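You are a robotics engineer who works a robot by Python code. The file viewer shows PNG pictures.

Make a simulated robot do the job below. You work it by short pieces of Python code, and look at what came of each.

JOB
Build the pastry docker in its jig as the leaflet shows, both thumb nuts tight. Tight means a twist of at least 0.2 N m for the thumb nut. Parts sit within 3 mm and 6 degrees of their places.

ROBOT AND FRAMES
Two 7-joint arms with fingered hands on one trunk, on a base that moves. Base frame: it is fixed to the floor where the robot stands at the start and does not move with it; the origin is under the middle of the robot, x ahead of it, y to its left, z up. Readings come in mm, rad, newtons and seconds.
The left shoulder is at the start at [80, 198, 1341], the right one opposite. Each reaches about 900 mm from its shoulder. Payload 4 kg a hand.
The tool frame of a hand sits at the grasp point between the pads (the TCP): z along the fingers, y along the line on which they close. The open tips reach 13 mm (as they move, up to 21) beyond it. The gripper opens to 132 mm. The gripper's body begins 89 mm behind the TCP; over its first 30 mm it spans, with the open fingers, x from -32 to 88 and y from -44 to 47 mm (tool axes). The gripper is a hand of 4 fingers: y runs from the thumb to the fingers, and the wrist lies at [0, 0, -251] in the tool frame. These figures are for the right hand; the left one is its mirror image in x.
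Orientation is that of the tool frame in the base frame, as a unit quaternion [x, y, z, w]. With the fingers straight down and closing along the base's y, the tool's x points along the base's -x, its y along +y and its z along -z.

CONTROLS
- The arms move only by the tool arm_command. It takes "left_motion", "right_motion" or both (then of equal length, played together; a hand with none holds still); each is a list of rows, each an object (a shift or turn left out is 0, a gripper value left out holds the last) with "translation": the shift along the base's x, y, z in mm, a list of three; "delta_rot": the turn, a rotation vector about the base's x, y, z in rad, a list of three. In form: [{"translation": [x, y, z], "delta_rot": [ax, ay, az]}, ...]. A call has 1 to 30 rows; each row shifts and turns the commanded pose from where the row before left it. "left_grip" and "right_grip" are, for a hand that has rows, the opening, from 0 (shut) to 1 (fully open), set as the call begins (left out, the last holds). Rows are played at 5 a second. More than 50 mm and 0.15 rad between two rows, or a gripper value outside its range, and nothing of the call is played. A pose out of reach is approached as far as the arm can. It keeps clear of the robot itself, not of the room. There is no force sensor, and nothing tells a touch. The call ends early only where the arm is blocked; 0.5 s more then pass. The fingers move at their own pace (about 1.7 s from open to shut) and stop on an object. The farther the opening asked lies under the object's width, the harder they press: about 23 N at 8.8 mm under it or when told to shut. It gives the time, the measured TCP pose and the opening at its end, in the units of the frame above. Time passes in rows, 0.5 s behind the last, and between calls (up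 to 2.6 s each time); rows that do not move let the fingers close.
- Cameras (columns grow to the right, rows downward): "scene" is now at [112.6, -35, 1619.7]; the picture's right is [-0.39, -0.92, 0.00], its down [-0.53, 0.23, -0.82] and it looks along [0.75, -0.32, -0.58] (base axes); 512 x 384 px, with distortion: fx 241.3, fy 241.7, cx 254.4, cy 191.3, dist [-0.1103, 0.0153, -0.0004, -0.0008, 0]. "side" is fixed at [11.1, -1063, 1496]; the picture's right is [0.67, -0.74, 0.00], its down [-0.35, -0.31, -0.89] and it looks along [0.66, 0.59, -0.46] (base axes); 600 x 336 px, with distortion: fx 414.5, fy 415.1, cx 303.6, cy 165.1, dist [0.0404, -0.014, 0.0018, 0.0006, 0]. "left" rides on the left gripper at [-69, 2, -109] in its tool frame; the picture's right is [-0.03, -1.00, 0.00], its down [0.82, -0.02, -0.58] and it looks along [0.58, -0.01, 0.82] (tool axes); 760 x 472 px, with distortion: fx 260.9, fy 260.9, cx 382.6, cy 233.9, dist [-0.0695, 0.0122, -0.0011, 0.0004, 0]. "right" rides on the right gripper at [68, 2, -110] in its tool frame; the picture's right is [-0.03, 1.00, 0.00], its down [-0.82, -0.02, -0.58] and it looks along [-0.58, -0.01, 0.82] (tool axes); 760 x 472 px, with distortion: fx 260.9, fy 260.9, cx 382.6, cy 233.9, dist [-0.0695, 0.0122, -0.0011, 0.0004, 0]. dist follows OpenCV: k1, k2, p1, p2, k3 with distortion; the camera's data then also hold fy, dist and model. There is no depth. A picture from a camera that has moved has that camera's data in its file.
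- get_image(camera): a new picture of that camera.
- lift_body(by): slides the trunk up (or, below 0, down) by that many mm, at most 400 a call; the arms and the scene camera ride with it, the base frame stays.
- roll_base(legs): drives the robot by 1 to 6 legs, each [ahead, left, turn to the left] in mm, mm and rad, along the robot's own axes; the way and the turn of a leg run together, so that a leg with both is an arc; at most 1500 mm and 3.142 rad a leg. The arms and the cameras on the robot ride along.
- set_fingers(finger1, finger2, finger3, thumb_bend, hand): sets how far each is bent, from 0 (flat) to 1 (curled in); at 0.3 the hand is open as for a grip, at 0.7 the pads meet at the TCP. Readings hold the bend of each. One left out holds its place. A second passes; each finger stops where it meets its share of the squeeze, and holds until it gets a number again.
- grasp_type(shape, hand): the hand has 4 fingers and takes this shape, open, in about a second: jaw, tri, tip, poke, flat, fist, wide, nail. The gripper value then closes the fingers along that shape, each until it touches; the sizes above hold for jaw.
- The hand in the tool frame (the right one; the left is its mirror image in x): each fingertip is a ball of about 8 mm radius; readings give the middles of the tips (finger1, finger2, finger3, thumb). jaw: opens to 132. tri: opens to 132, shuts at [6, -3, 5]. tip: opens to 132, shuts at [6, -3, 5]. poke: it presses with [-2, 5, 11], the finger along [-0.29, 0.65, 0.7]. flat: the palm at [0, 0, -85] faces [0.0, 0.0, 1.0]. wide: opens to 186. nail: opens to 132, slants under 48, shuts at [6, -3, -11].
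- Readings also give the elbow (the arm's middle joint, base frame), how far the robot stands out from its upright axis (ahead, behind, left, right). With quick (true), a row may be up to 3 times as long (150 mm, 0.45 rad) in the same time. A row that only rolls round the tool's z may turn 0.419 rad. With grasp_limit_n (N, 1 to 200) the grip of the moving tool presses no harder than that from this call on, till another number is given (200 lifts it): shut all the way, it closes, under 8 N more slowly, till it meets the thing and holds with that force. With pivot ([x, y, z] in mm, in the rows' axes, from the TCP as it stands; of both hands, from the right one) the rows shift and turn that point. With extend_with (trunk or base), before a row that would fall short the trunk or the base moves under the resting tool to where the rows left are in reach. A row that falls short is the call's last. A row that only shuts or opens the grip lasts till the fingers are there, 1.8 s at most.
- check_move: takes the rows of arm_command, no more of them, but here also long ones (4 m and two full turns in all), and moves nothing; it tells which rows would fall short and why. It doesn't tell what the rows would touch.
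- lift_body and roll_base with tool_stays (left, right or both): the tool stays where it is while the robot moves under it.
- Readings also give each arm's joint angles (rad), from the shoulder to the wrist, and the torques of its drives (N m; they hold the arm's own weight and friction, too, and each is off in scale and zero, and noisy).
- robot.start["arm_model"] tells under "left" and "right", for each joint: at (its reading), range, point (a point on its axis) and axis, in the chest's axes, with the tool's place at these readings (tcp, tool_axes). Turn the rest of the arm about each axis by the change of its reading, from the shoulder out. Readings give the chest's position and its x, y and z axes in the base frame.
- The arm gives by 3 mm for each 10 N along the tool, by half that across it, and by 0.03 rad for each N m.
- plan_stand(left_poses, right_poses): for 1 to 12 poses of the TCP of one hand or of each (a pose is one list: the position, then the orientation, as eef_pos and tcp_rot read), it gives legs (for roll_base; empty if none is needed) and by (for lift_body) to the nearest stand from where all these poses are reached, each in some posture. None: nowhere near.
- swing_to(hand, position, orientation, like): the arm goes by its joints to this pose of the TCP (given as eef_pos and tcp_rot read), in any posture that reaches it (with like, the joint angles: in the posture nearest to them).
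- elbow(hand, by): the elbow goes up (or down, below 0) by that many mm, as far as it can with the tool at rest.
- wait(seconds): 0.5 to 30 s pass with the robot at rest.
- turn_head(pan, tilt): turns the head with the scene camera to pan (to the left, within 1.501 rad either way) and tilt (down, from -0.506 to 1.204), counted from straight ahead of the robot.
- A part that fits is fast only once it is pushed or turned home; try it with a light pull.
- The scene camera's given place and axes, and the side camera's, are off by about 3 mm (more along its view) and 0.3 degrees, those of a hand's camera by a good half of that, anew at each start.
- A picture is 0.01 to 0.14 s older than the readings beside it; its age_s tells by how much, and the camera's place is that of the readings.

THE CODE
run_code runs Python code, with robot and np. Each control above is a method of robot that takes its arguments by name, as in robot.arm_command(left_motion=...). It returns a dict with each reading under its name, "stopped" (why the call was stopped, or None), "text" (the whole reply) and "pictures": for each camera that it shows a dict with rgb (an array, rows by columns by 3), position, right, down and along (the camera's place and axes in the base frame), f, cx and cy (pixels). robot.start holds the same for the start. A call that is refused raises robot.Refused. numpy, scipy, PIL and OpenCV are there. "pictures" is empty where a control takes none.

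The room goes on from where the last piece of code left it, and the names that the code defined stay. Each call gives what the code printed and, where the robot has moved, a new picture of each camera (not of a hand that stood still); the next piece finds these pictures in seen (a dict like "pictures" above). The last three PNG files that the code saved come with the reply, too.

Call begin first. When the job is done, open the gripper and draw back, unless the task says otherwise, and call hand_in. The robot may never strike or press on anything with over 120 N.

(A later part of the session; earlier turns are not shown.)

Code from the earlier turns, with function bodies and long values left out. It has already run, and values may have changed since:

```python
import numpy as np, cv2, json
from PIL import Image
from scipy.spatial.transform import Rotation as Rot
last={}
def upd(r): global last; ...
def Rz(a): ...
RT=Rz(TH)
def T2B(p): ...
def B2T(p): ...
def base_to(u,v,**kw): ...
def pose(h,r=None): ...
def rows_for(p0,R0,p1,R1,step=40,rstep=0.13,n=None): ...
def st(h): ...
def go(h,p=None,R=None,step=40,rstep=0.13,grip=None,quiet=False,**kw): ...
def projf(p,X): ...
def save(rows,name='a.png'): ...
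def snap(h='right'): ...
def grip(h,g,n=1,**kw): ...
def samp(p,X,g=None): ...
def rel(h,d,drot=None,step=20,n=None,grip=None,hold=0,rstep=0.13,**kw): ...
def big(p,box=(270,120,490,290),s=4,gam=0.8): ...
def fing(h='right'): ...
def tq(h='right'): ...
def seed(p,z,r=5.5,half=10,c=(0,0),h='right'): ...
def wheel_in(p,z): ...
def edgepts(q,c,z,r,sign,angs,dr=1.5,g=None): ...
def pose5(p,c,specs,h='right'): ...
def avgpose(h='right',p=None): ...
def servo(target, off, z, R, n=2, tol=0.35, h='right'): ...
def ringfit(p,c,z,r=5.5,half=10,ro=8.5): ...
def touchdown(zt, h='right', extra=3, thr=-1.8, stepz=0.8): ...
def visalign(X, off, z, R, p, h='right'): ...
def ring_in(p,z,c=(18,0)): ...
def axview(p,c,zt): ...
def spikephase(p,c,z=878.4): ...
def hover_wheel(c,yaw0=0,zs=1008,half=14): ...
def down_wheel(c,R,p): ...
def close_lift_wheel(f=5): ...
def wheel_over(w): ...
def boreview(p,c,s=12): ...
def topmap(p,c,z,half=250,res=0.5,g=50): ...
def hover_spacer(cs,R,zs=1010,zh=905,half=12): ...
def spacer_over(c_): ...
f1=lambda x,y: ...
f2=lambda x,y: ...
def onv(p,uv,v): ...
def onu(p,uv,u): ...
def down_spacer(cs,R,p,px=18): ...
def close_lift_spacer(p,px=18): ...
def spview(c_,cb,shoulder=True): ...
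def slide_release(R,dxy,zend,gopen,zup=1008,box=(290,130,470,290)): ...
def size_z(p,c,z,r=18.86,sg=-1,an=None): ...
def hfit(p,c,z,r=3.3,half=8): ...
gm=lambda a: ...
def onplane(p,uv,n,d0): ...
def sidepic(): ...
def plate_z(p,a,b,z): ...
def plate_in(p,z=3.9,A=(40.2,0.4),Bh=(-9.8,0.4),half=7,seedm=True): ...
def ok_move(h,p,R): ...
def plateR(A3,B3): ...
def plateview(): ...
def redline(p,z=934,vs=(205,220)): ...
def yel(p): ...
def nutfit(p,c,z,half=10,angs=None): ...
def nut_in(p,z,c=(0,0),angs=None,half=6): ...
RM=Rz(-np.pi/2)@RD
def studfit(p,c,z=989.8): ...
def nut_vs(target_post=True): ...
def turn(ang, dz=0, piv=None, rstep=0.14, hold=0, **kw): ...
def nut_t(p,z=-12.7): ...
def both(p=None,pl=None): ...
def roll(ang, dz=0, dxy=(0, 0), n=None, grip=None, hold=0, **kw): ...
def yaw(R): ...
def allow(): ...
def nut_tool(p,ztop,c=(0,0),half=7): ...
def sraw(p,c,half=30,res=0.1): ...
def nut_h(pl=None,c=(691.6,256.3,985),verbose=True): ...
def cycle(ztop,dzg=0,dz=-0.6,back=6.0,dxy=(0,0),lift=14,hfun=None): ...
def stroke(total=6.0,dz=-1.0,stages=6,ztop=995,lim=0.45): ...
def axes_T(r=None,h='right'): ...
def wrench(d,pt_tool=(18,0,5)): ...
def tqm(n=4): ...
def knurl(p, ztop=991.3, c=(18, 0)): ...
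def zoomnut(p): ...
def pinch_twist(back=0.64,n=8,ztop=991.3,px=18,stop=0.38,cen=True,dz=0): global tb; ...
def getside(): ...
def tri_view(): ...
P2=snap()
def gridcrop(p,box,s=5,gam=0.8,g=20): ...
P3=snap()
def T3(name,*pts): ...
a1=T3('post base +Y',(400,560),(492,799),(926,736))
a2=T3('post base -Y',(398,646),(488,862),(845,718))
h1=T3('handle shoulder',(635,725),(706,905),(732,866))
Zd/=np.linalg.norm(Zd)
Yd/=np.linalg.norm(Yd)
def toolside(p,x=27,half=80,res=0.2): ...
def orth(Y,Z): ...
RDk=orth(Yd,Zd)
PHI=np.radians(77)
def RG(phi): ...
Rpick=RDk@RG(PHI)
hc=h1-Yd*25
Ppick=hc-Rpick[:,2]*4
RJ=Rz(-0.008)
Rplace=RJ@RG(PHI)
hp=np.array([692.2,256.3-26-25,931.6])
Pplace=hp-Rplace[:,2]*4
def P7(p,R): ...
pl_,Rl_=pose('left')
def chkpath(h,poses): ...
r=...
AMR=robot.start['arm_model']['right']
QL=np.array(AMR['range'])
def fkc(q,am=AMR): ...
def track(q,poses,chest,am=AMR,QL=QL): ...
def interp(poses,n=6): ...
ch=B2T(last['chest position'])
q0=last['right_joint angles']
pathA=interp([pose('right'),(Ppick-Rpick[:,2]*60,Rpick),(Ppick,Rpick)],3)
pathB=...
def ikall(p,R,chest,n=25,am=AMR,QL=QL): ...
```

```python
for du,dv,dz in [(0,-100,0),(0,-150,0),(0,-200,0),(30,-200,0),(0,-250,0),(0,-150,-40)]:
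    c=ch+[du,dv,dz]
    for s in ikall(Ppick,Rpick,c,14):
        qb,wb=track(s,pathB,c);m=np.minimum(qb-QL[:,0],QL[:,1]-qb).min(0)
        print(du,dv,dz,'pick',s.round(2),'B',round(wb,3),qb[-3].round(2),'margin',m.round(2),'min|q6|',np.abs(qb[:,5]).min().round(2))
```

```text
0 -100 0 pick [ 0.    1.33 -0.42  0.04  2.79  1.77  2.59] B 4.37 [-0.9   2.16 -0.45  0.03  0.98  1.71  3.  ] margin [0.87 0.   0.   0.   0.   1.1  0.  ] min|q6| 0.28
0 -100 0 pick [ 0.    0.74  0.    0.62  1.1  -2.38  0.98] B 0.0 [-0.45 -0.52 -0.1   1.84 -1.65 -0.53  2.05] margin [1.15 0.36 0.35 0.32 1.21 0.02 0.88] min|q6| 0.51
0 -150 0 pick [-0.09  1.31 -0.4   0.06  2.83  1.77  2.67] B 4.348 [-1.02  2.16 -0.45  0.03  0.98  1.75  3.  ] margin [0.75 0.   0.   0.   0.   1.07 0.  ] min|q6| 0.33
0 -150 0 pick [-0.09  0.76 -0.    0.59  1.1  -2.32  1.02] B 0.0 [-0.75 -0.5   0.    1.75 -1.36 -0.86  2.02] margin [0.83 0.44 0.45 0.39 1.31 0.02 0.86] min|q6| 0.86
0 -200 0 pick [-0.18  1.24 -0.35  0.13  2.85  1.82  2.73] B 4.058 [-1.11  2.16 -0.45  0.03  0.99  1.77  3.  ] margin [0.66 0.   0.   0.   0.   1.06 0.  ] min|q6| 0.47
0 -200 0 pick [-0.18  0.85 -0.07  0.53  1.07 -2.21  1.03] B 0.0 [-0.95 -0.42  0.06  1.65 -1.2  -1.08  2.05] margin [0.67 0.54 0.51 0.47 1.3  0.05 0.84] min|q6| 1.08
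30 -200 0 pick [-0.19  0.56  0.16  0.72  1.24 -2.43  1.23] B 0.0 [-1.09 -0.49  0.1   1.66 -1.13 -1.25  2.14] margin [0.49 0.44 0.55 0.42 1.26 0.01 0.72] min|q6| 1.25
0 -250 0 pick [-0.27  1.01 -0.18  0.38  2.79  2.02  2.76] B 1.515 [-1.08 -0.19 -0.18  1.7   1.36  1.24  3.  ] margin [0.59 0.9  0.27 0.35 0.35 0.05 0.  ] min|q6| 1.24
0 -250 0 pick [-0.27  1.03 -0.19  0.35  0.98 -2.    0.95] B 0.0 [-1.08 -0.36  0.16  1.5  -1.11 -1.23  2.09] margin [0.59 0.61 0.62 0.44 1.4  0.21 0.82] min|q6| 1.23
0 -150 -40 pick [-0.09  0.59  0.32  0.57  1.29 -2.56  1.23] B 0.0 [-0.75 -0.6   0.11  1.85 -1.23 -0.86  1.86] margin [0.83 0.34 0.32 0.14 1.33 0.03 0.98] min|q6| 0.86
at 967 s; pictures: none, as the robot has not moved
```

```python
go('right',[660,170,1040],RM)
r=base_to(246,272,tool_stays='left');st('left');st('right')
ch=B2T(last['chest position']);print(ch)
for s in ikall(np.array([640,30,1040.]),RM,ch,10): print(s.round(2))
```

```text
right T [ 658.72  167.38 1036.  ] z [ 0. -0. -1.] y [ 1.   -0.01  0.  ] w 17.7 q [0.246, -0.644, 1.412, 1.204, 2.087, 2.587, 1.836] chest 1431.8
base T [254.79 274.99   0.  ] -0.32 None
left T [692.65 426.72 938.9 ] z [ 0.   -0.36 -0.94] y [-1. -0. -0.] w 184.0 q [0.136, -0.192, 0.52, 1.536, 2.602, 2.416, -0.93] chest 1433.0
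right T [ 659.22   -8.77 1037.  ] z [ 0. -0. -1.] y [ 1.   -0.01  0.  ] w 17.7 q [0.246, -0.644, 1.412, 1.204, 2.087, 2.587, 1.838] chest 1433.0
[ 255.1   274.04 1433.  ]
[ 0.15 -0.75  1.41  1.33  1.1  -2.64  0.94]
at 973 s; pictures: scene, right, side
```

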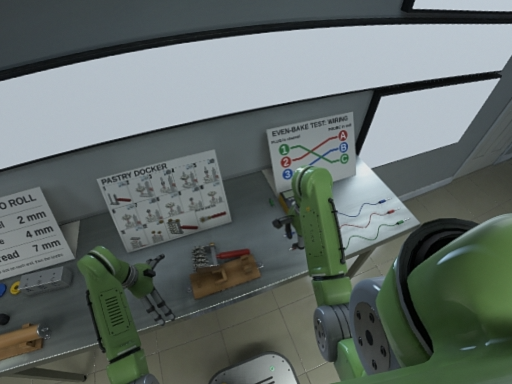

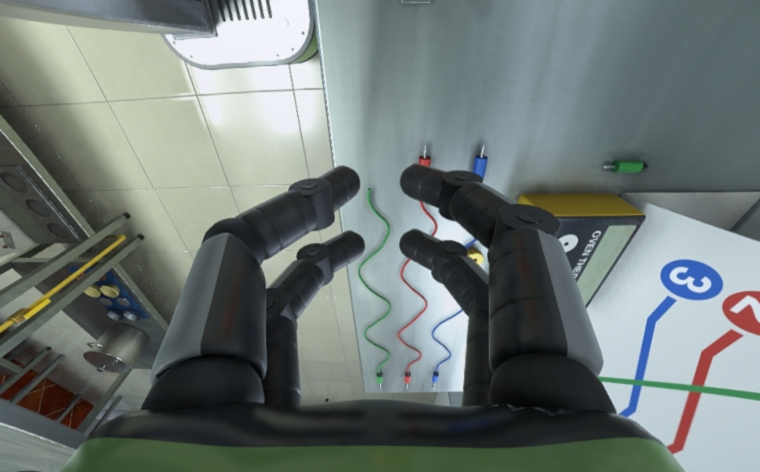

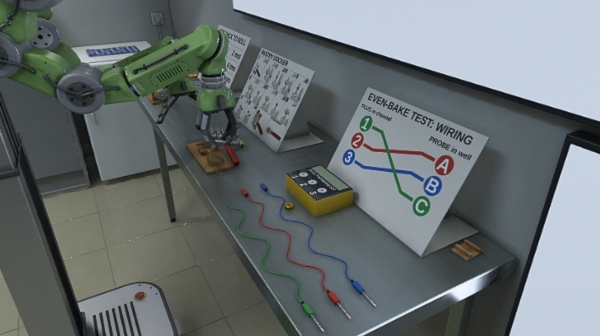

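```python
tgt=np.array([640,-10,1040.]);pp=P7(tgt,RM)
try:
    r=upd(robot.swing_to(hand='right',position=pp[:3],orientation=pp[3:],like=[0.2,-0.72,1.41,1.3,1.1,-2.62,0.94]));print(r['text'][:300]);st('right')
except robot.Refused as e: print('refused',e)
```

```text
refused it found no way there; nothing moved
at 973 s; pictures: scene, side
```

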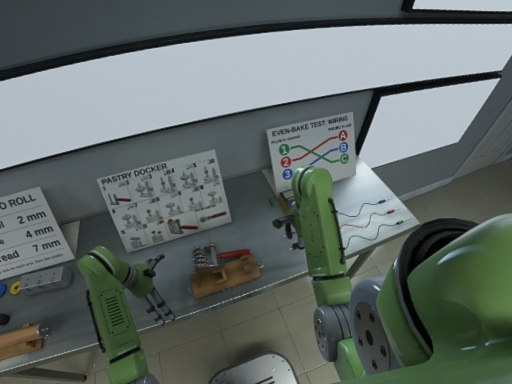

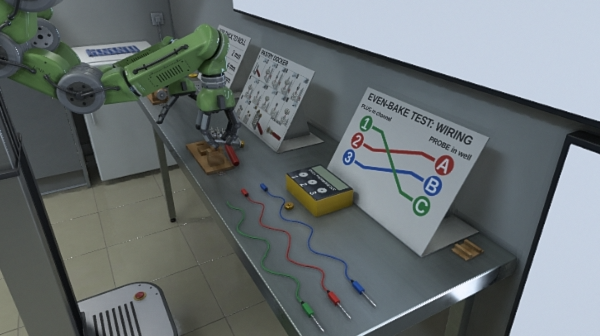

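```python
qa=np.array(last['right_joint angles']);qz=np.array([0.2,-0.72,1.41,1.3,1.1,-2.62,0.94])
QS=[]
for s in np.linspace(0,1,9):
    q=qa+(qz-qa)*s;x,Rr,A,P=fkc(q);QS.append((q,x+ch,Rr));print(q.round(2),(x+ch).round(0),Rr[:,2].round(2))
```

```text
[ 0.25 -0.64  1.41  1.2   2.09  2.59  1.84] [ 661.   -6. 1038.] [ 0. -0. -1.]
[ 0.24 -0.65  1.41  1.22  1.96  1.94  1.73] [ 705. -149. 1091.] [ 0.19 -0.58 -0.79]
[ 0.23 -0.66  1.41  1.23  1.84  1.29  1.61] [ 769. -213. 1216.] [ 0.45 -0.84 -0.3 ]
[ 0.23 -0.67  1.41  1.24  1.72  0.63  1.5 ] [ 834. -167. 1339.] [ 0.71 -0.67  0.19]
[ 0.22 -0.68  1.41  1.25  1.59 -0.02  1.39] [ 878.  -43. 1391.] [ 0.9  -0.19  0.4 ]
[ 0.22 -0.69  1.41  1.26  1.47 -0.67  1.28] [ 882.   91. 1342.] [0.92 0.33 0.2 ]
[ 0.21 -0.7   1.41  1.28  1.35 -1.32  1.16] [ 836.  160. 1220.] [ 0.75  0.6  -0.28]
[ 0.21 -0.71  1.41  1.29  1.22 -1.97  1.05] [ 749.  130. 1095.] [ 0.41  0.47 -0.78]
[ 0.2  -0.72  1.41  1.3   1.1  -2.62  0.94] [ 648.   18. 1041.] [ 0.01  0.02 -1.  ]
at 973 s; pictures: none, as the robot has not moved
```

```python
def swing(h,p,R,like):
    pp=P7(p,R);r=upd(robot.swing_to(hand=h,position=[float(x) for x in pp[:3]],orientation=[float(x) for x in pp[3:]],like=[float(x) for x in like]));print(r['stopped']);st(h);return r
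try:
    for i in (1,3,5,7,8):
        q,x,Rr=QS[i];r=swing('right',x,Rr,q)
        if r['stopped']: break
except robot.Refused as e: print('refused',i,e)
```

```text
None
right T [ 704.7  -150.76 1096.5 ] z [ 0.18 -0.58 -0.79] y [ 0.92  0.39 -0.07] w 17.7 q [0.229, -0.613, 1.37, 1.253, 1.939, 1.981, 1.689] chest 1433.0
None
right T [ 833.27 -168.56 1342.1 ] z [ 0.71 -0.68  0.19] y [ 0.49  0.27 -0.83] w 17.7 q [0.213, -0.696, 1.475, 1.189, 1.686, 0.644, 1.527] chest 1433.0
None
right T [ 881.48   92.13 1343.6 ] z [0.92 0.33 0.2 ] y [ 0.38 -0.71 -0.6 ] w 17.7 q [0.204, -0.688, 1.419, 1.262, 1.452, -0.665, 1.293] chest 1433.0
refused 7 it found no way there; nothing moved
at 979 s; pictures: scene, right, side
```

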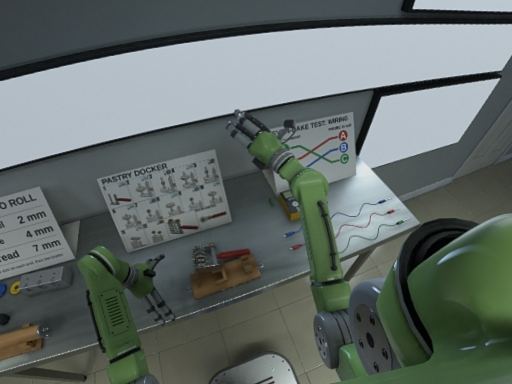

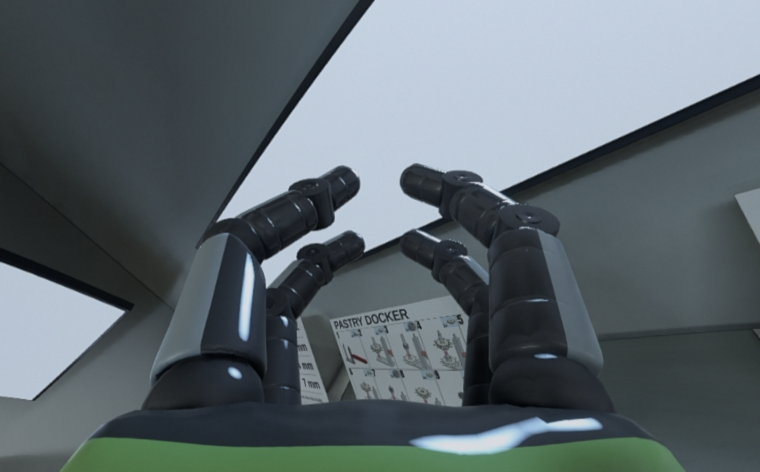

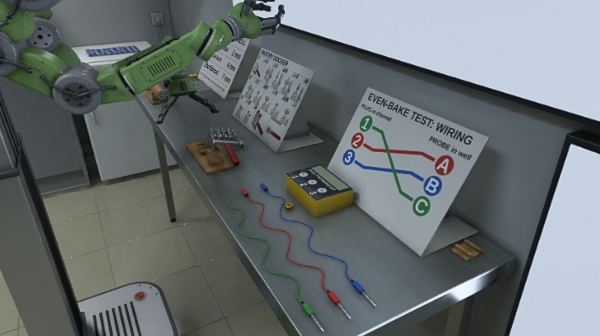

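```python
r=chkpath('right',[(QS[6][1],QS[6][2]),(QS[7][1],QS[7][2]),(np.array([745,190,1040.]),RM)])
r=chkpath('right',[(QS[6][1],QS[6][2]),(Ppick+[0,0,130],RM),(Ppick-Rpick[:,2]*60,Rpick),(Ppick,Rpick)])
```

```text
12 every row is in reach
right fingertips at the last pose, as now bent (base frame): [[789.0, -38.0, 1036.0], [778.0, -72.0, 1036.0], [746.0, -61.0, 1036.0], [757.0, -27.0, 1036.0]]
16 every row is in reach
right fingertips at the last pose, as now bent (base frame): [[804.0, -30.0, 888.0], [790.0, -62.0, 882.0], [762.0, -52.0, 899.0], [777.0, -20.0, 905.0]]
at 979 s; pictures: scene, side
```

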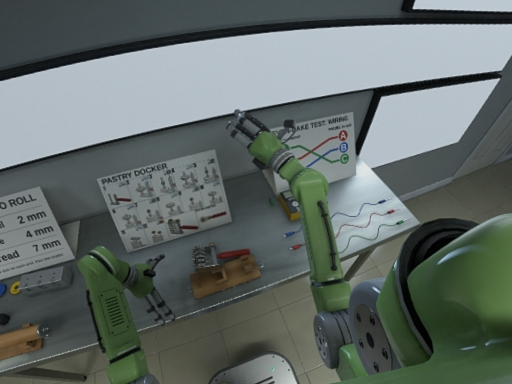

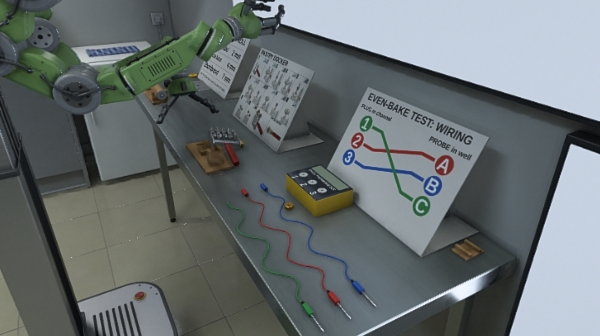

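```python
go('right',QS[6][1],QS[6][2]);go('right',Ppick+[0,0,130],RM)
def Rroll(s): return Rot.from_rotvec(Rot.from_matrix(Rplace@Rpick.T).as_rotvec()*s).as_matrix()@Rpick
r=chkpath('right',[(Ppick-Rpick[:,2]*60,Rpick),(Ppick,Rpick),(Ppick+[0,0,50],Rpick),(Ppick+[-10,0,110],Rroll(0.3)),(Pplace+[20,20,80],Rplace),(Pplace+[0,20,10],Rplace),(Pplace,Rplace),(Pplace-Rplace[:,2]*50,Rplace)])
```

```text
right T [ 837.67  156.59 1220.8 ] z [ 0.75  0.6  -0.28] y [ 0.59 -0.8  -0.13] w 17.7 q [0.211, -0.698, 1.431, 1.25, 1.356, -1.323, 1.159] chest 1433.0
right T [ 760.99  206.36 1027.1 ] z [-0.  0. -1.] y [ 1.   -0.01 -0.  ] w 17.7 q [-0.3, -0.152, 1.34, 0.651, 0.862, -2.33, 1.155] chest 1429.2
19 every row is in reach
right fingertips at the last pose, as now bent (base frame): [[684.0, 13.0, 960.0], [673.0, -21.0, 960.0], [665.0, -19.0, 927.0], [677.0, 15.0, 926.0]]
at 985 s; pictures: scene, right, side
```

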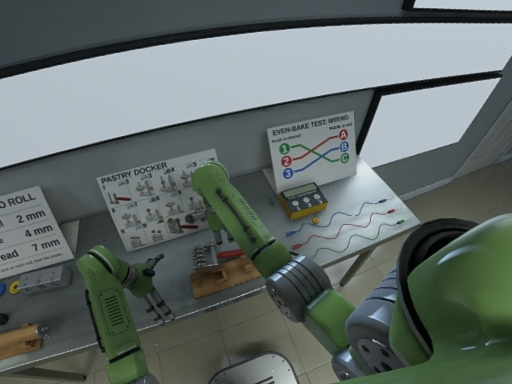

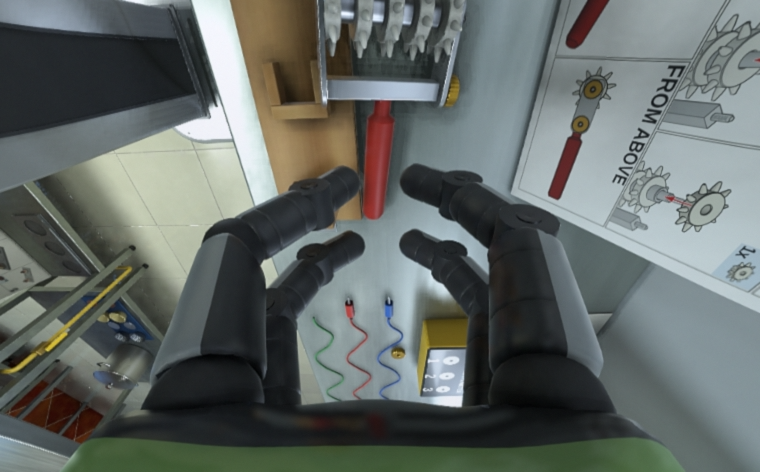

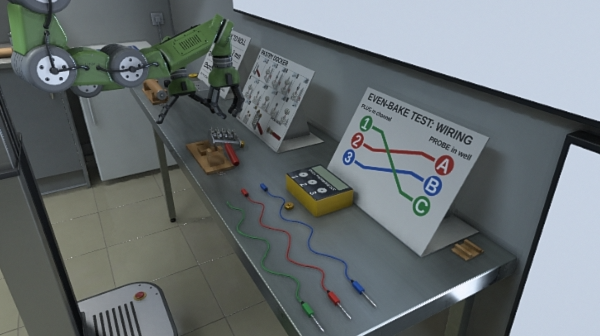

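```python
def boxe(x,y,z):
    E=[]
    for a in y:
        for b in z: E.append(np.array([[x[0],a,b],[x[1],a,b]]))
    for a in x:
        for b in z: E.append(np.array([[a,y[0],b],[a,y[1],b]]))
    for a in x:
        for b in y: E.append(np.array([[a,b,z[0]],[a,b,z[1]]]))
    return E
def plate_outline(z):
    an=np.linspace(np.pi,2*np.pi,13);pts=[[14*np.cos(a),14*np.sin(a)] for a in an]
    pts+=[[7+7*np.cos(a),57+7*np.sin(a)] for a in np.linspace(0,np.pi/2,5)]+[[-7+7*np.cos(a),57+7*np.sin(a)] for a in np.linspace(np.pi/2,np.pi,5)]+[[-14,0]]
    return np.c_[np.array(pts),np.full(len(pts),z)]
HZ=49.;HR=11.
def dock_edges(cam_D):
    E=boxe((-7,7),(-7,7),(4,94))+[plate_outline(z) for z in (0,4,94,98)]
    d=np.array([cam_D[0],cam_D[2]-HZ]);L=np.linalg.norm(d);a0=np.arctan2(d[1],d[0]);da=np.arccos(HR/L)
    for a in (a0-da,a0+da): E.append(np.array([[HR*np.cos(a),y,HZ+HR*np.sin(a)] for y in (-26,-124)]))
    an=np.linspace(0,2*np.pi,25);E.append(np.c_[HR*np.cos(an),0*an-26,HZ+HR*np.sin(an)])
    for z in (100,109): E.append(np.c_[12.5*np.cos(an),12.5*np.sin(an),0*an+z])
    return E
# jig in its own frame = frame of the seated docker
JE=boxe((-23.7,-14.7),(-14.7,17),(0,14))+boxe((14.7,23.7),(-14.7,17),(0,14))+boxe((-23.7,23.7),(-25,-14.7),(0,14))+boxe((-12.5,12.5),(64.7,73.7),(0,2.5))+boxe((-23.3,-13),(-113.8,-90),(36.5,52))+boxe((13,23.3),(-113.8,-90),(36.5,52))+boxe((-23.3,23.3),(-113.8,-90),(0,36.5))
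OJ=np.array([692.4,256.4,882.6]);RJ=Rz(-0.010)
OD=(a1+a2)/2-RDk@np.array([-7,0,4.7])
def wire(p,box,s=4,dock=None,jig=None,gam=0.8,extra=()):
    a=big(p,box,s,gam).copy()
    def dr(E,O,R,col):
        for e in E:
            e=np.vstack([np.linspace(e[i],e[i+1],6) for i in range(len(e)-1)])
            uv=projf(p,e@R.T+O);cv2.polylines(a,[np.round(((uv-box[:2]+.5)*s-.5)*16).astype(np.int32)],False,col,1,cv2.LINE_AA,4)
    if dock is not None: dr(dock_edges(dock[1].T@(p['position']-dock[0])),dock[0],dock[1],(0,255,0))
    if jig is not None: dr(JE,jig[0],jig[1],(0,80,255))
    return a
P4=snap()
save([[wire(P2,(270,80,490,310),4,(OD,RDk),(OJ,RJ)),wire(P4,(250,0,470,230),4,(OD,RDk),(OJ,RJ))]],'a.png')
Image.fromarray(wire(P3,(230,70,520,270),5,(OD,RDk),(OJ,RJ))).save('b.png')
```

```text
at 985 s; pictures: a.png, b.png
```

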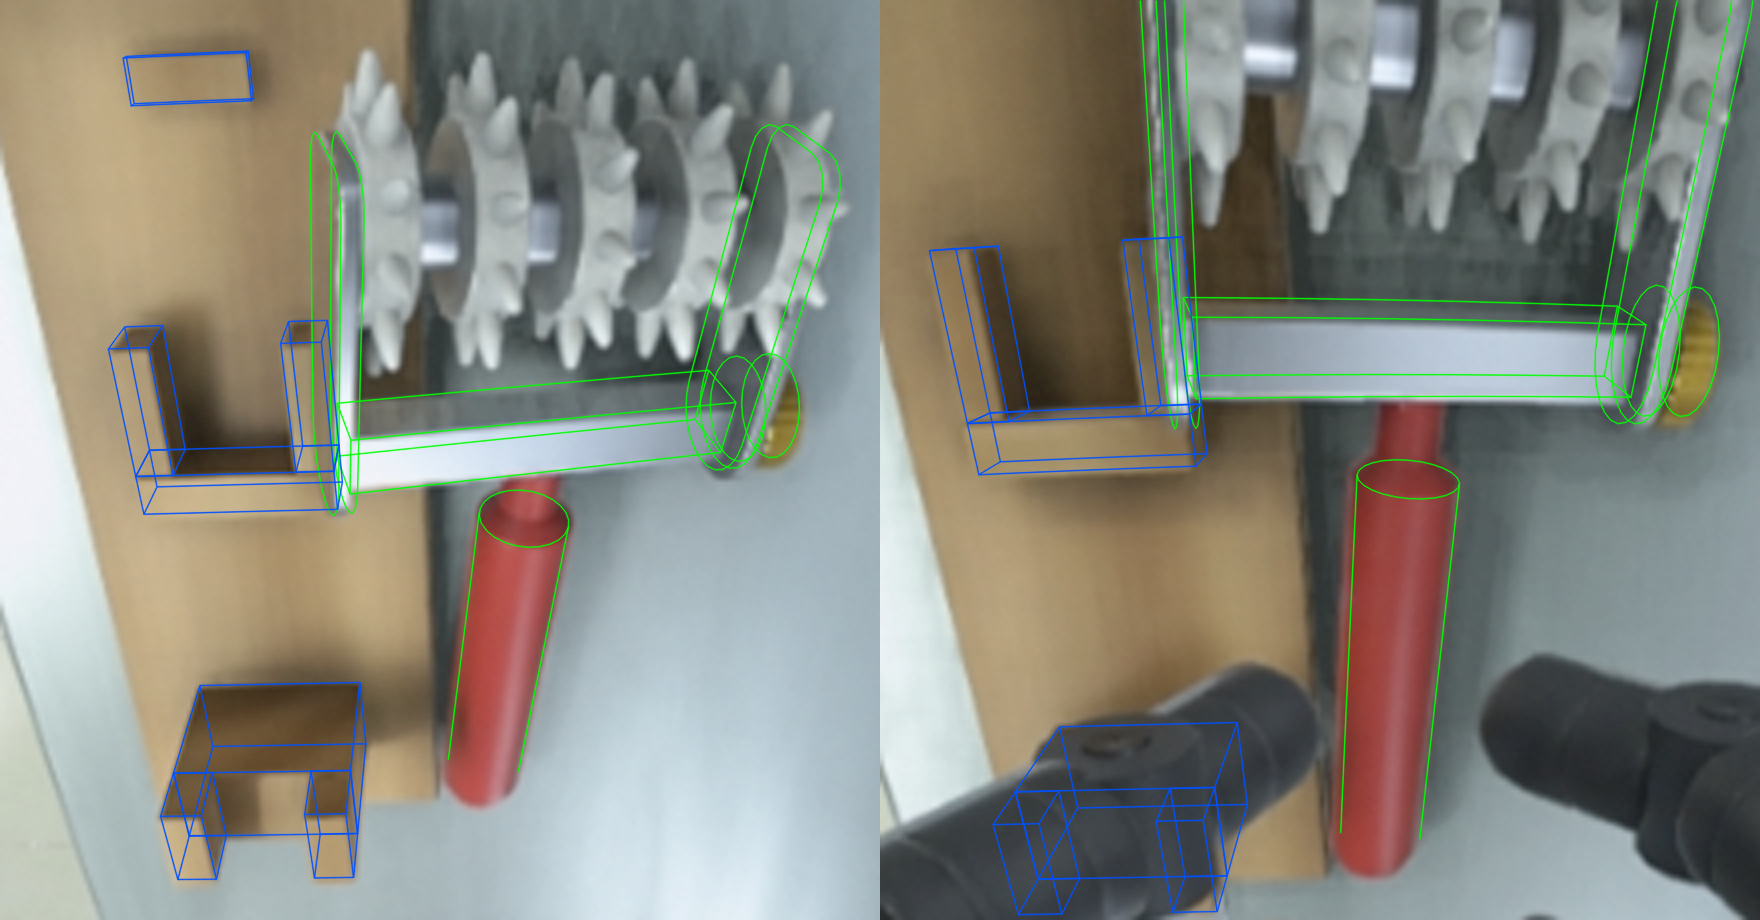

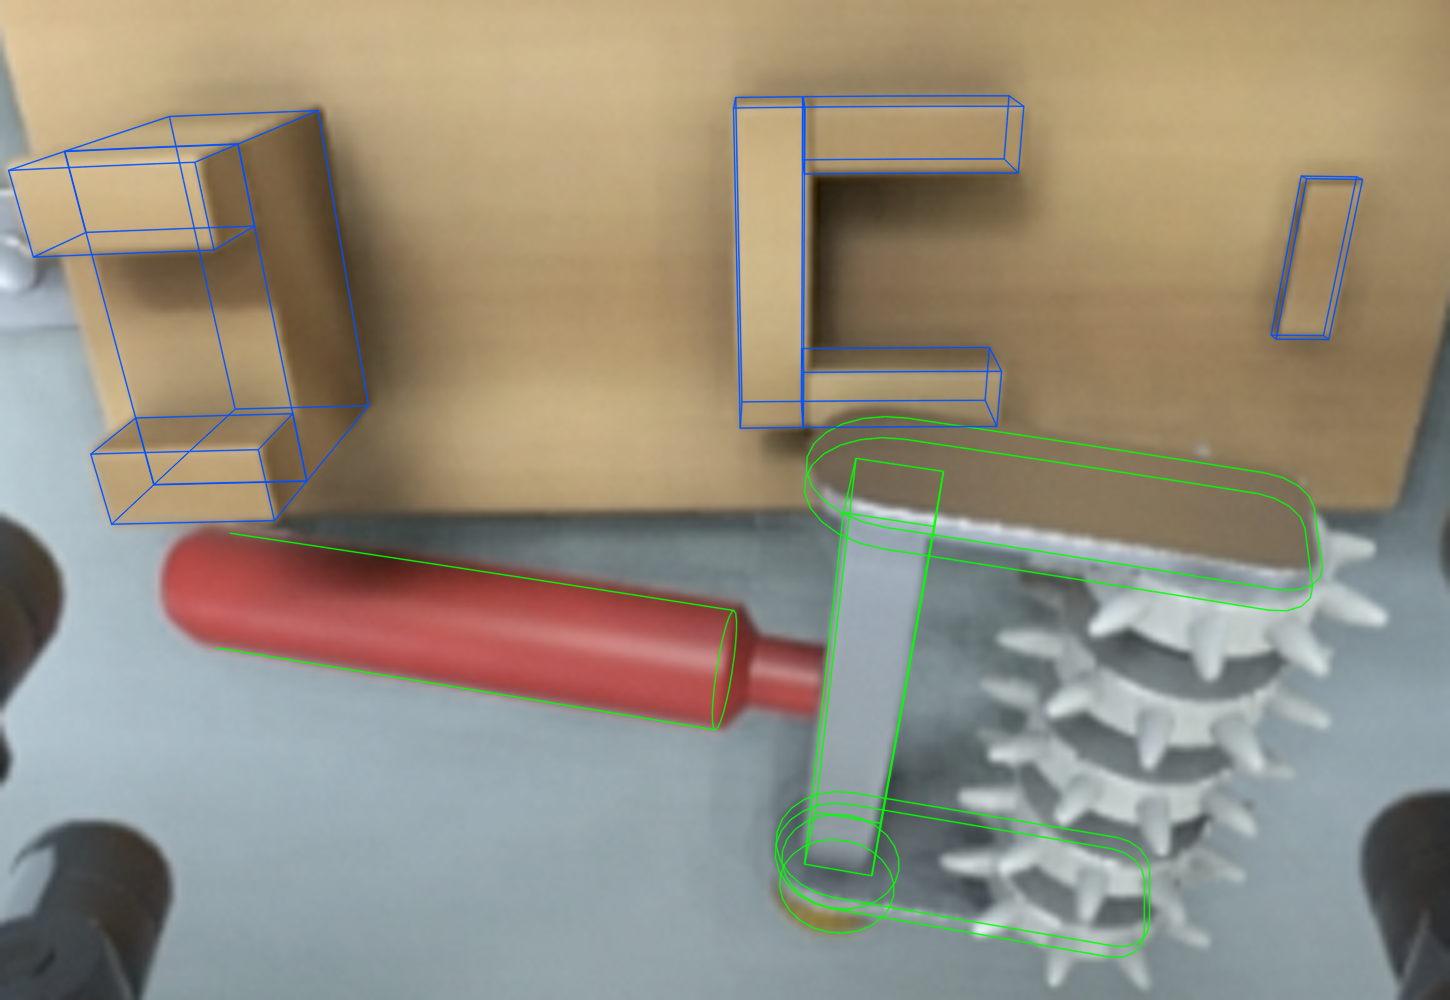

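```python
HR=11.3
PHI=np.radians(84);GY=-56.
Rpick=RDk@RG(PHI);Rplace=RJ@RG(PHI)
Ppick=OD+RDk@np.array([0,GY,HZ-0.5])-Rpick[:,2]*4
Pplace=OJ+RJ@np.array([0,GY,HZ-0.5])-Rplace[:,2]*4
print(Ppick,Rpick[:,2],Pplace)
r=chkpath('right',[(Ppick-Rpick[:,2]*60,Rpick),(Ppick,Rpick),(Ppick+[0,0,50],Rpick),(Ppick+[-10,0,110],Rroll(0.3)),(Pplace+[20,20,80],Rplace),(Pplace+[0,20,10],Rplace),(Pplace,Rplace),(Pplace-Rplace[:,2]*50,Rplace)])
if 'every row' in r['text']:
    go('right',Ppick-Rpick[:,2]*60,Rpick,grip=0.23,step=25);go('right',Ppick-Rpick[:,2]*30,Rpick,step=15);rel('right',[0,0,0],hold=1)
    P5=snap();fing()
    Image.fromarray(wire(P5,(200,0,560,330),3,(OD,RDk),(OJ,RJ))).save('a.png')
```

```text
[758.63 196.74 895.13] [-0.37  0.19 -0.91] [687.86 200.44 931.52]
18 every row is in reach
right fingertips at the last pose, as now bent (base frame): [[679.0, 9.0, 954.0], [668.0, -25.0, 954.0], [664.0, -24.0, 920.0], [676.0, 10.0, 920.0]]
right T [779.11 183.41 950.4 ] z [-0.37  0.19 -0.91] y [ 0.92 -0.04 -0.39] w 29.3 q [-0.117, 0.456, 0.778, 0.209, 1.056, -2.265, 1.018] chest 1426.0
right T [770.57 192.32 922.6 ] z [-0.37  0.19 -0.91] y [ 0.92 -0.04 -0.38] w 29.3 q [-0.136, 0.419, 0.73, 0.271, 1.025, -2.213, 0.995] chest 1422.6
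w 29.3 tips [ 17.9  22.3   5.1 -17.8  23.5   5.3 -18.2 -23.6   4.4  17.5 -22.1   5.8] bend [0.61, 0.61, 0.61, 0.61]
at 989 s; pictures: scene, right, side, a.png
```

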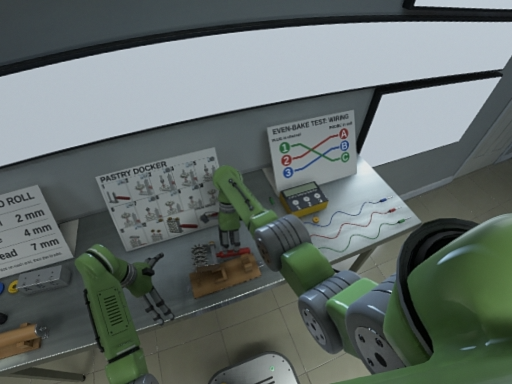

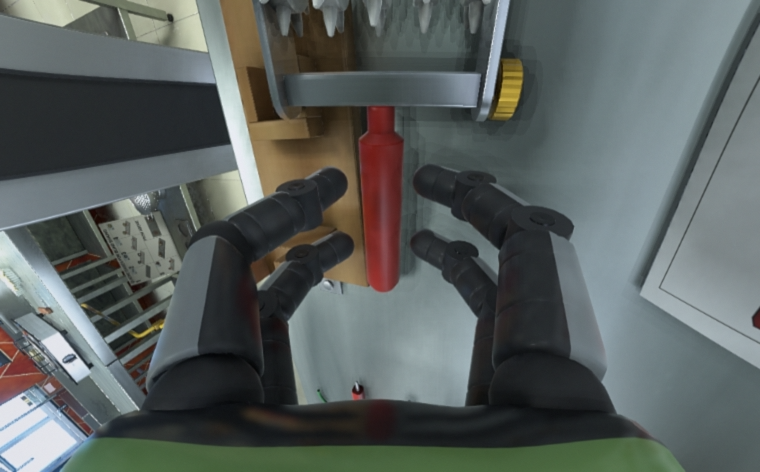

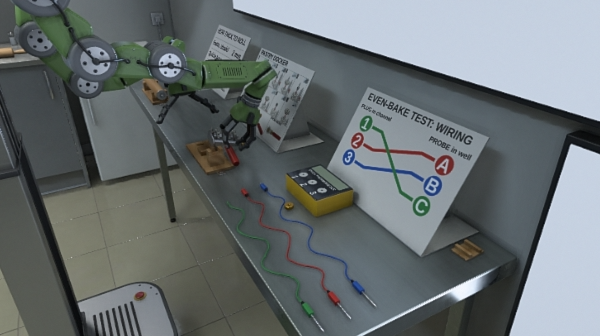

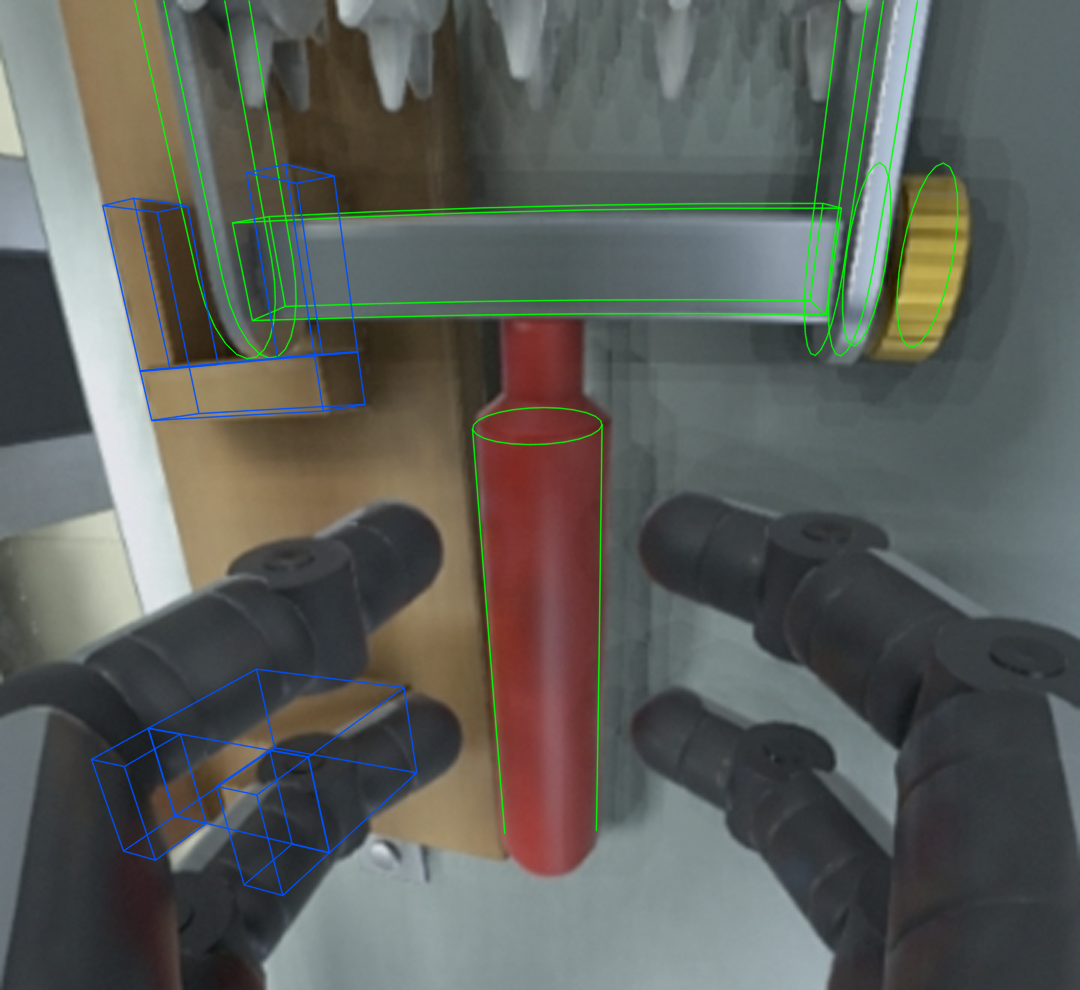

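```python
tp,tR=avgpose('right',P5);print(tR.T@(Ppick-tp))
e=tR.T@(Ppick-tp)
rel('right',tR@np.array([e[0]*0.5,0.2,e[2]-6]),step=8,hold=1)
t0=tqm(2)
for k in range(3):
    rel('right',tR[:,2]*2,hold=1);d=tqm(2)-t0;tp,_=avgpose();print(k,(tR.T@(Ppick-tp)).round(1),wrench(d,(0,0,5)).round(1))
    if wrench(d,(0,0,5))[2]<-3: break
P6=snap()
Image.fromarray(wire(P6,(200,0,560,330),3,(OD,RDk))).save('a.png')
```

```text
[-0.67 -0.59 29.31]
0 [-0.5 -0.6  3.3] [ 0.2  0.  -0.4 -0. ]
1 [-0.3 -0.2  2.4] [ 0.2  0.1 -0.7 -0. ]
2 [-0.8 -1.1 -0.3] [-0.3  0.1 -0.5 -0. ]
at 994 s; pictures: scene, right, side, a.png
```

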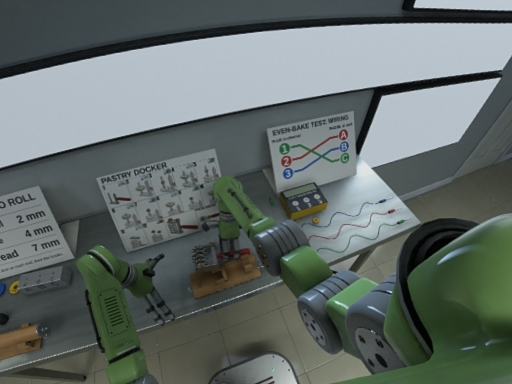

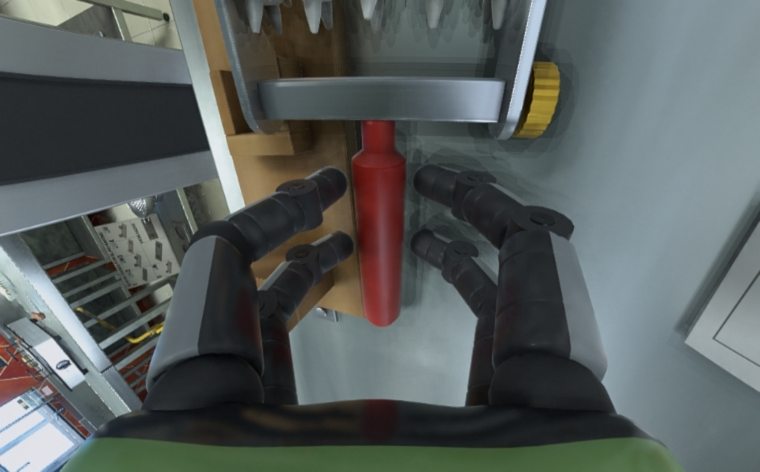

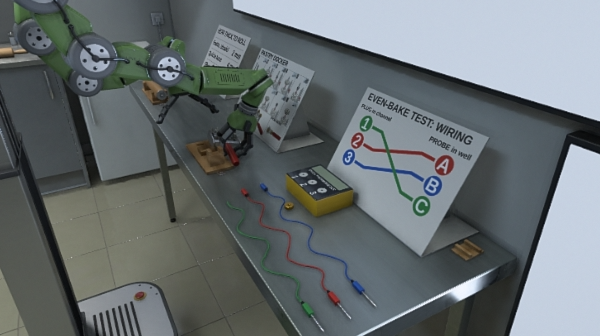

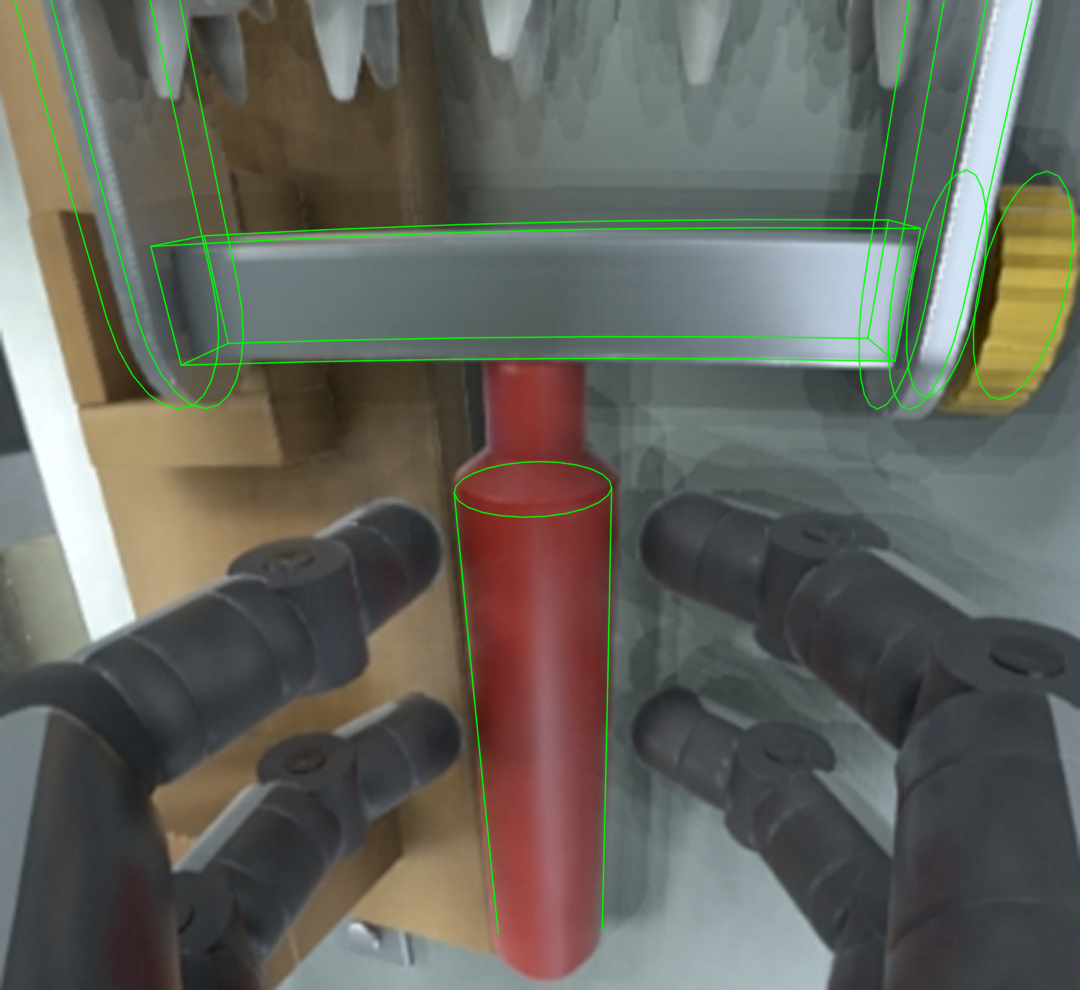

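```python
rel('right',tR@np.array([0,-0.3,0.3]),hold=1)
tb=tqm(3)
grip('right',0,1,grasp_limit_n=200)
for k in range(3): upd(robot.wait(seconds=1.0));fing()
print(wrench(tqm(2)-tb,(0,0,5)).round(1))
Pa=snap()
rel('right',[0,0,12],step=3,hold=1);fing();print(wrench(tqm(2)-tb,(50,0,5)).round(1))
Pb=snap();upd(robot.wait(seconds=1.5));Pc=snap();fing()
save([[big(x,(200,0,560,330),2)[:, 30:690] for x in (Pa,Pb,Pc)]],'a.png')
Image.fromarray(tri_view()).save('b.png')
```

```text
w 19.2 tips [ 17.7  16.7   4.9 -18.1  15.4   4.6 -17.9 -16.2   4.2  17.5 -15.3   4.6] bend [0.65, 0.65, 0.66, 0.64]
w 19.2 tips [ 17.7  16.7   4.9 -18.1  15.4   4.6 -17.9 -16.2   4.2  17.5 -15.3   4.6] bend [0.65, 0.65, 0.66, 0.64]
w 19.1 tips [ 17.7  16.7   4.9 -18.1  15.4   4.6 -17.9 -16.2   4.2  17.5 -15.3   4.6] bend [0.65, 0.65, 0.65, 0.64]
[ 0.1  0.   4.4 -0. ]
w 19.2 tips [ 17.7  16.7   4.9 -18.6  15.1   4.2 -17.9 -16.2   4.2  17.5 -15.3   4.6] bend [0.65, 0.66, 0.65, 0.64]
[ 0.5 -0.   6.1 -0. ]
w 19.2 tips [ 17.7  16.7   4.9 -18.6  15.1   4.2 -17.9 -16.2   4.2  17.5 -15.3   4.6] bend [0.65, 0.66, 0.65, 0.64]
at 1004 s; pictures: scene, right, side, a.png, b.png
```

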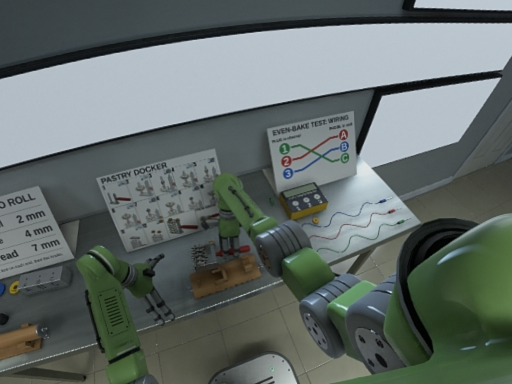

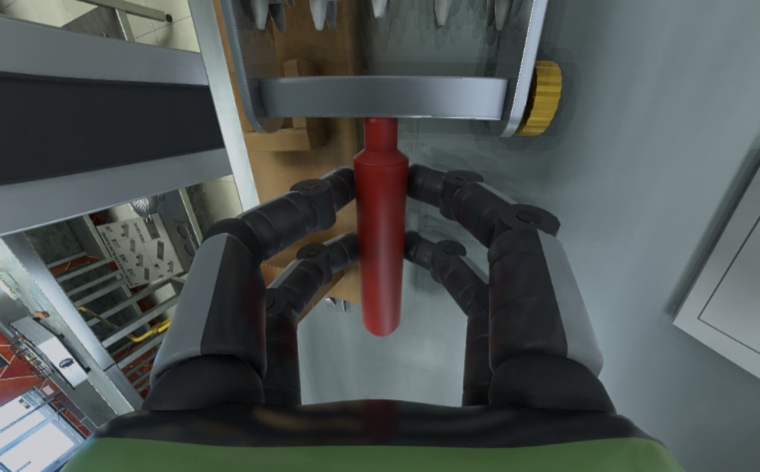

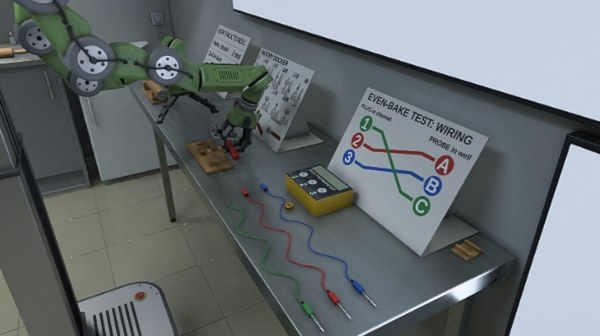

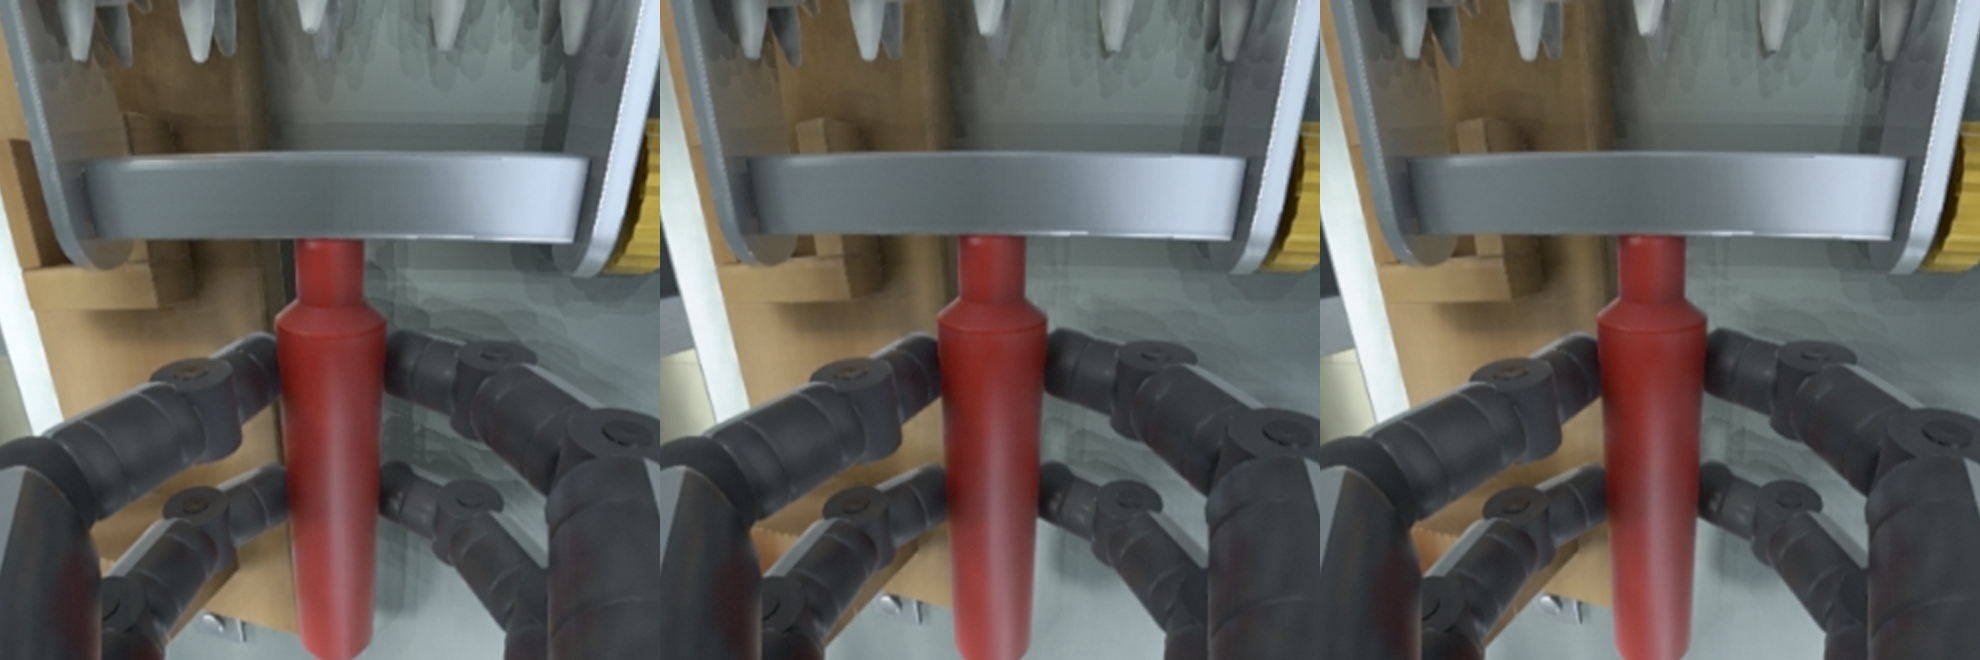

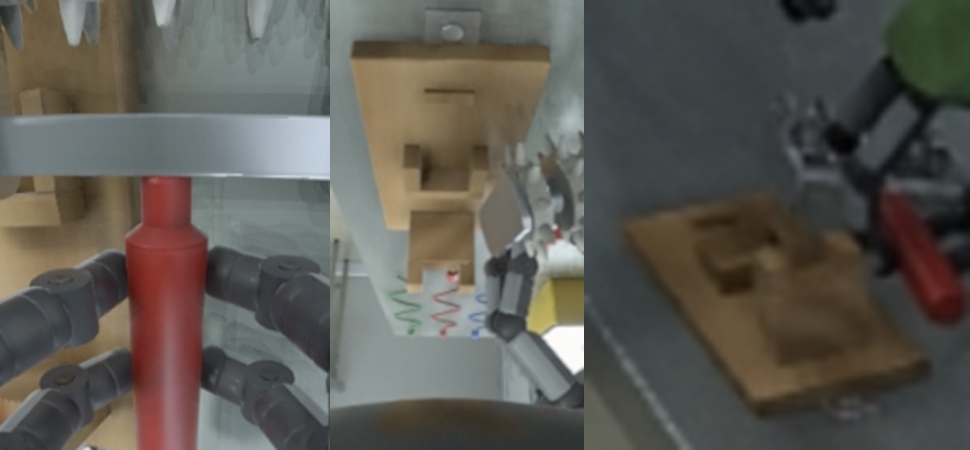

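```python
go('right',Ppick+[0,0,50],Rpick,step=8)
go('right',Ppick+[-10,0,100],Rroll(0.3),step=10,rstep=0.07);fing();Pa=snap()
go('right',(Ppick+[-10,0,100]+Pplace+[20,20,70])/2,Rroll(0.65),step=10,rstep=0.07);fing();Pb=snap()
go('right',Pplace+[10,20,60],Rplace,step=10,rstep=0.07);rel('right',[0,0,0],hold=1);fing();Pc=snap()
save([[big(x,(200,0,560,330),2)[:, 30:690] for x in (Pa,Pb,Pc)]],'a.png')
pl=snap('left');Image.fromarray(big(pl,(300,180,460,420),4)).save('b.png')
```

```text
right T [758.19 197.47 944.3 ] z [-0.36  0.19 -0.91] y [ 0.93 -0.05 -0.38] w 19.2 q [-0.148, 0.311, 0.911, 0.241, 1.065, -2.264, 1.058] chest 1428.5
right T [749.58 197.11 995.6 ] z [ 0.17  0.12 -0.98] y [ 0.98 -0.07  0.17] w 8.4 q [-0.241, -0.456, 1.342, 0.949, 0.747, -2.004, 0.972] chest 1426.0
w 8.4 tips [ 17.8   1.6  -0.8 -17.7   2.6   1.4 -18.4  -6.6   2.2  17.5  -5.1   3.8] bend [0.74, 0.73, 0.72, 0.69]
right T [725.74 206.86 999.8 ] z [ 0.72  0.05 -0.69] y [ 0.69 -0.06  0.72] w 0.0 q [-0.518, -0.871, 1.047, 1.557, -0.059, -1.175, 0.951] chest 1424.9
w 0.0 tips [ 18.5   5.2   4.6 -17.7   3.9   5.6 -18.2  -4.8   4.9  18.1  -3.5   5.4] bend [0.71, 0.72, 0.71, 0.7]
right T [698.19 222.25 991.6 ] z [ 0.99 -0.01 -0.1 ] y [0.1  0.   0.99] w 0.0 q [-0.906, -0.672, 0.485, 1.524, -1.344, -1.058, 2.075] chest 1424.9
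w 0.0 tips [ 18.5   5.2   4.6 -17.7   3.9   5.6 -18.2  -4.8   4.9  18.1  -3.5   5.4] bend [0.71, 0.72, 0.71, 0.7]
at 1013 s; pictures: scene, right, side, a.png, b.png
```

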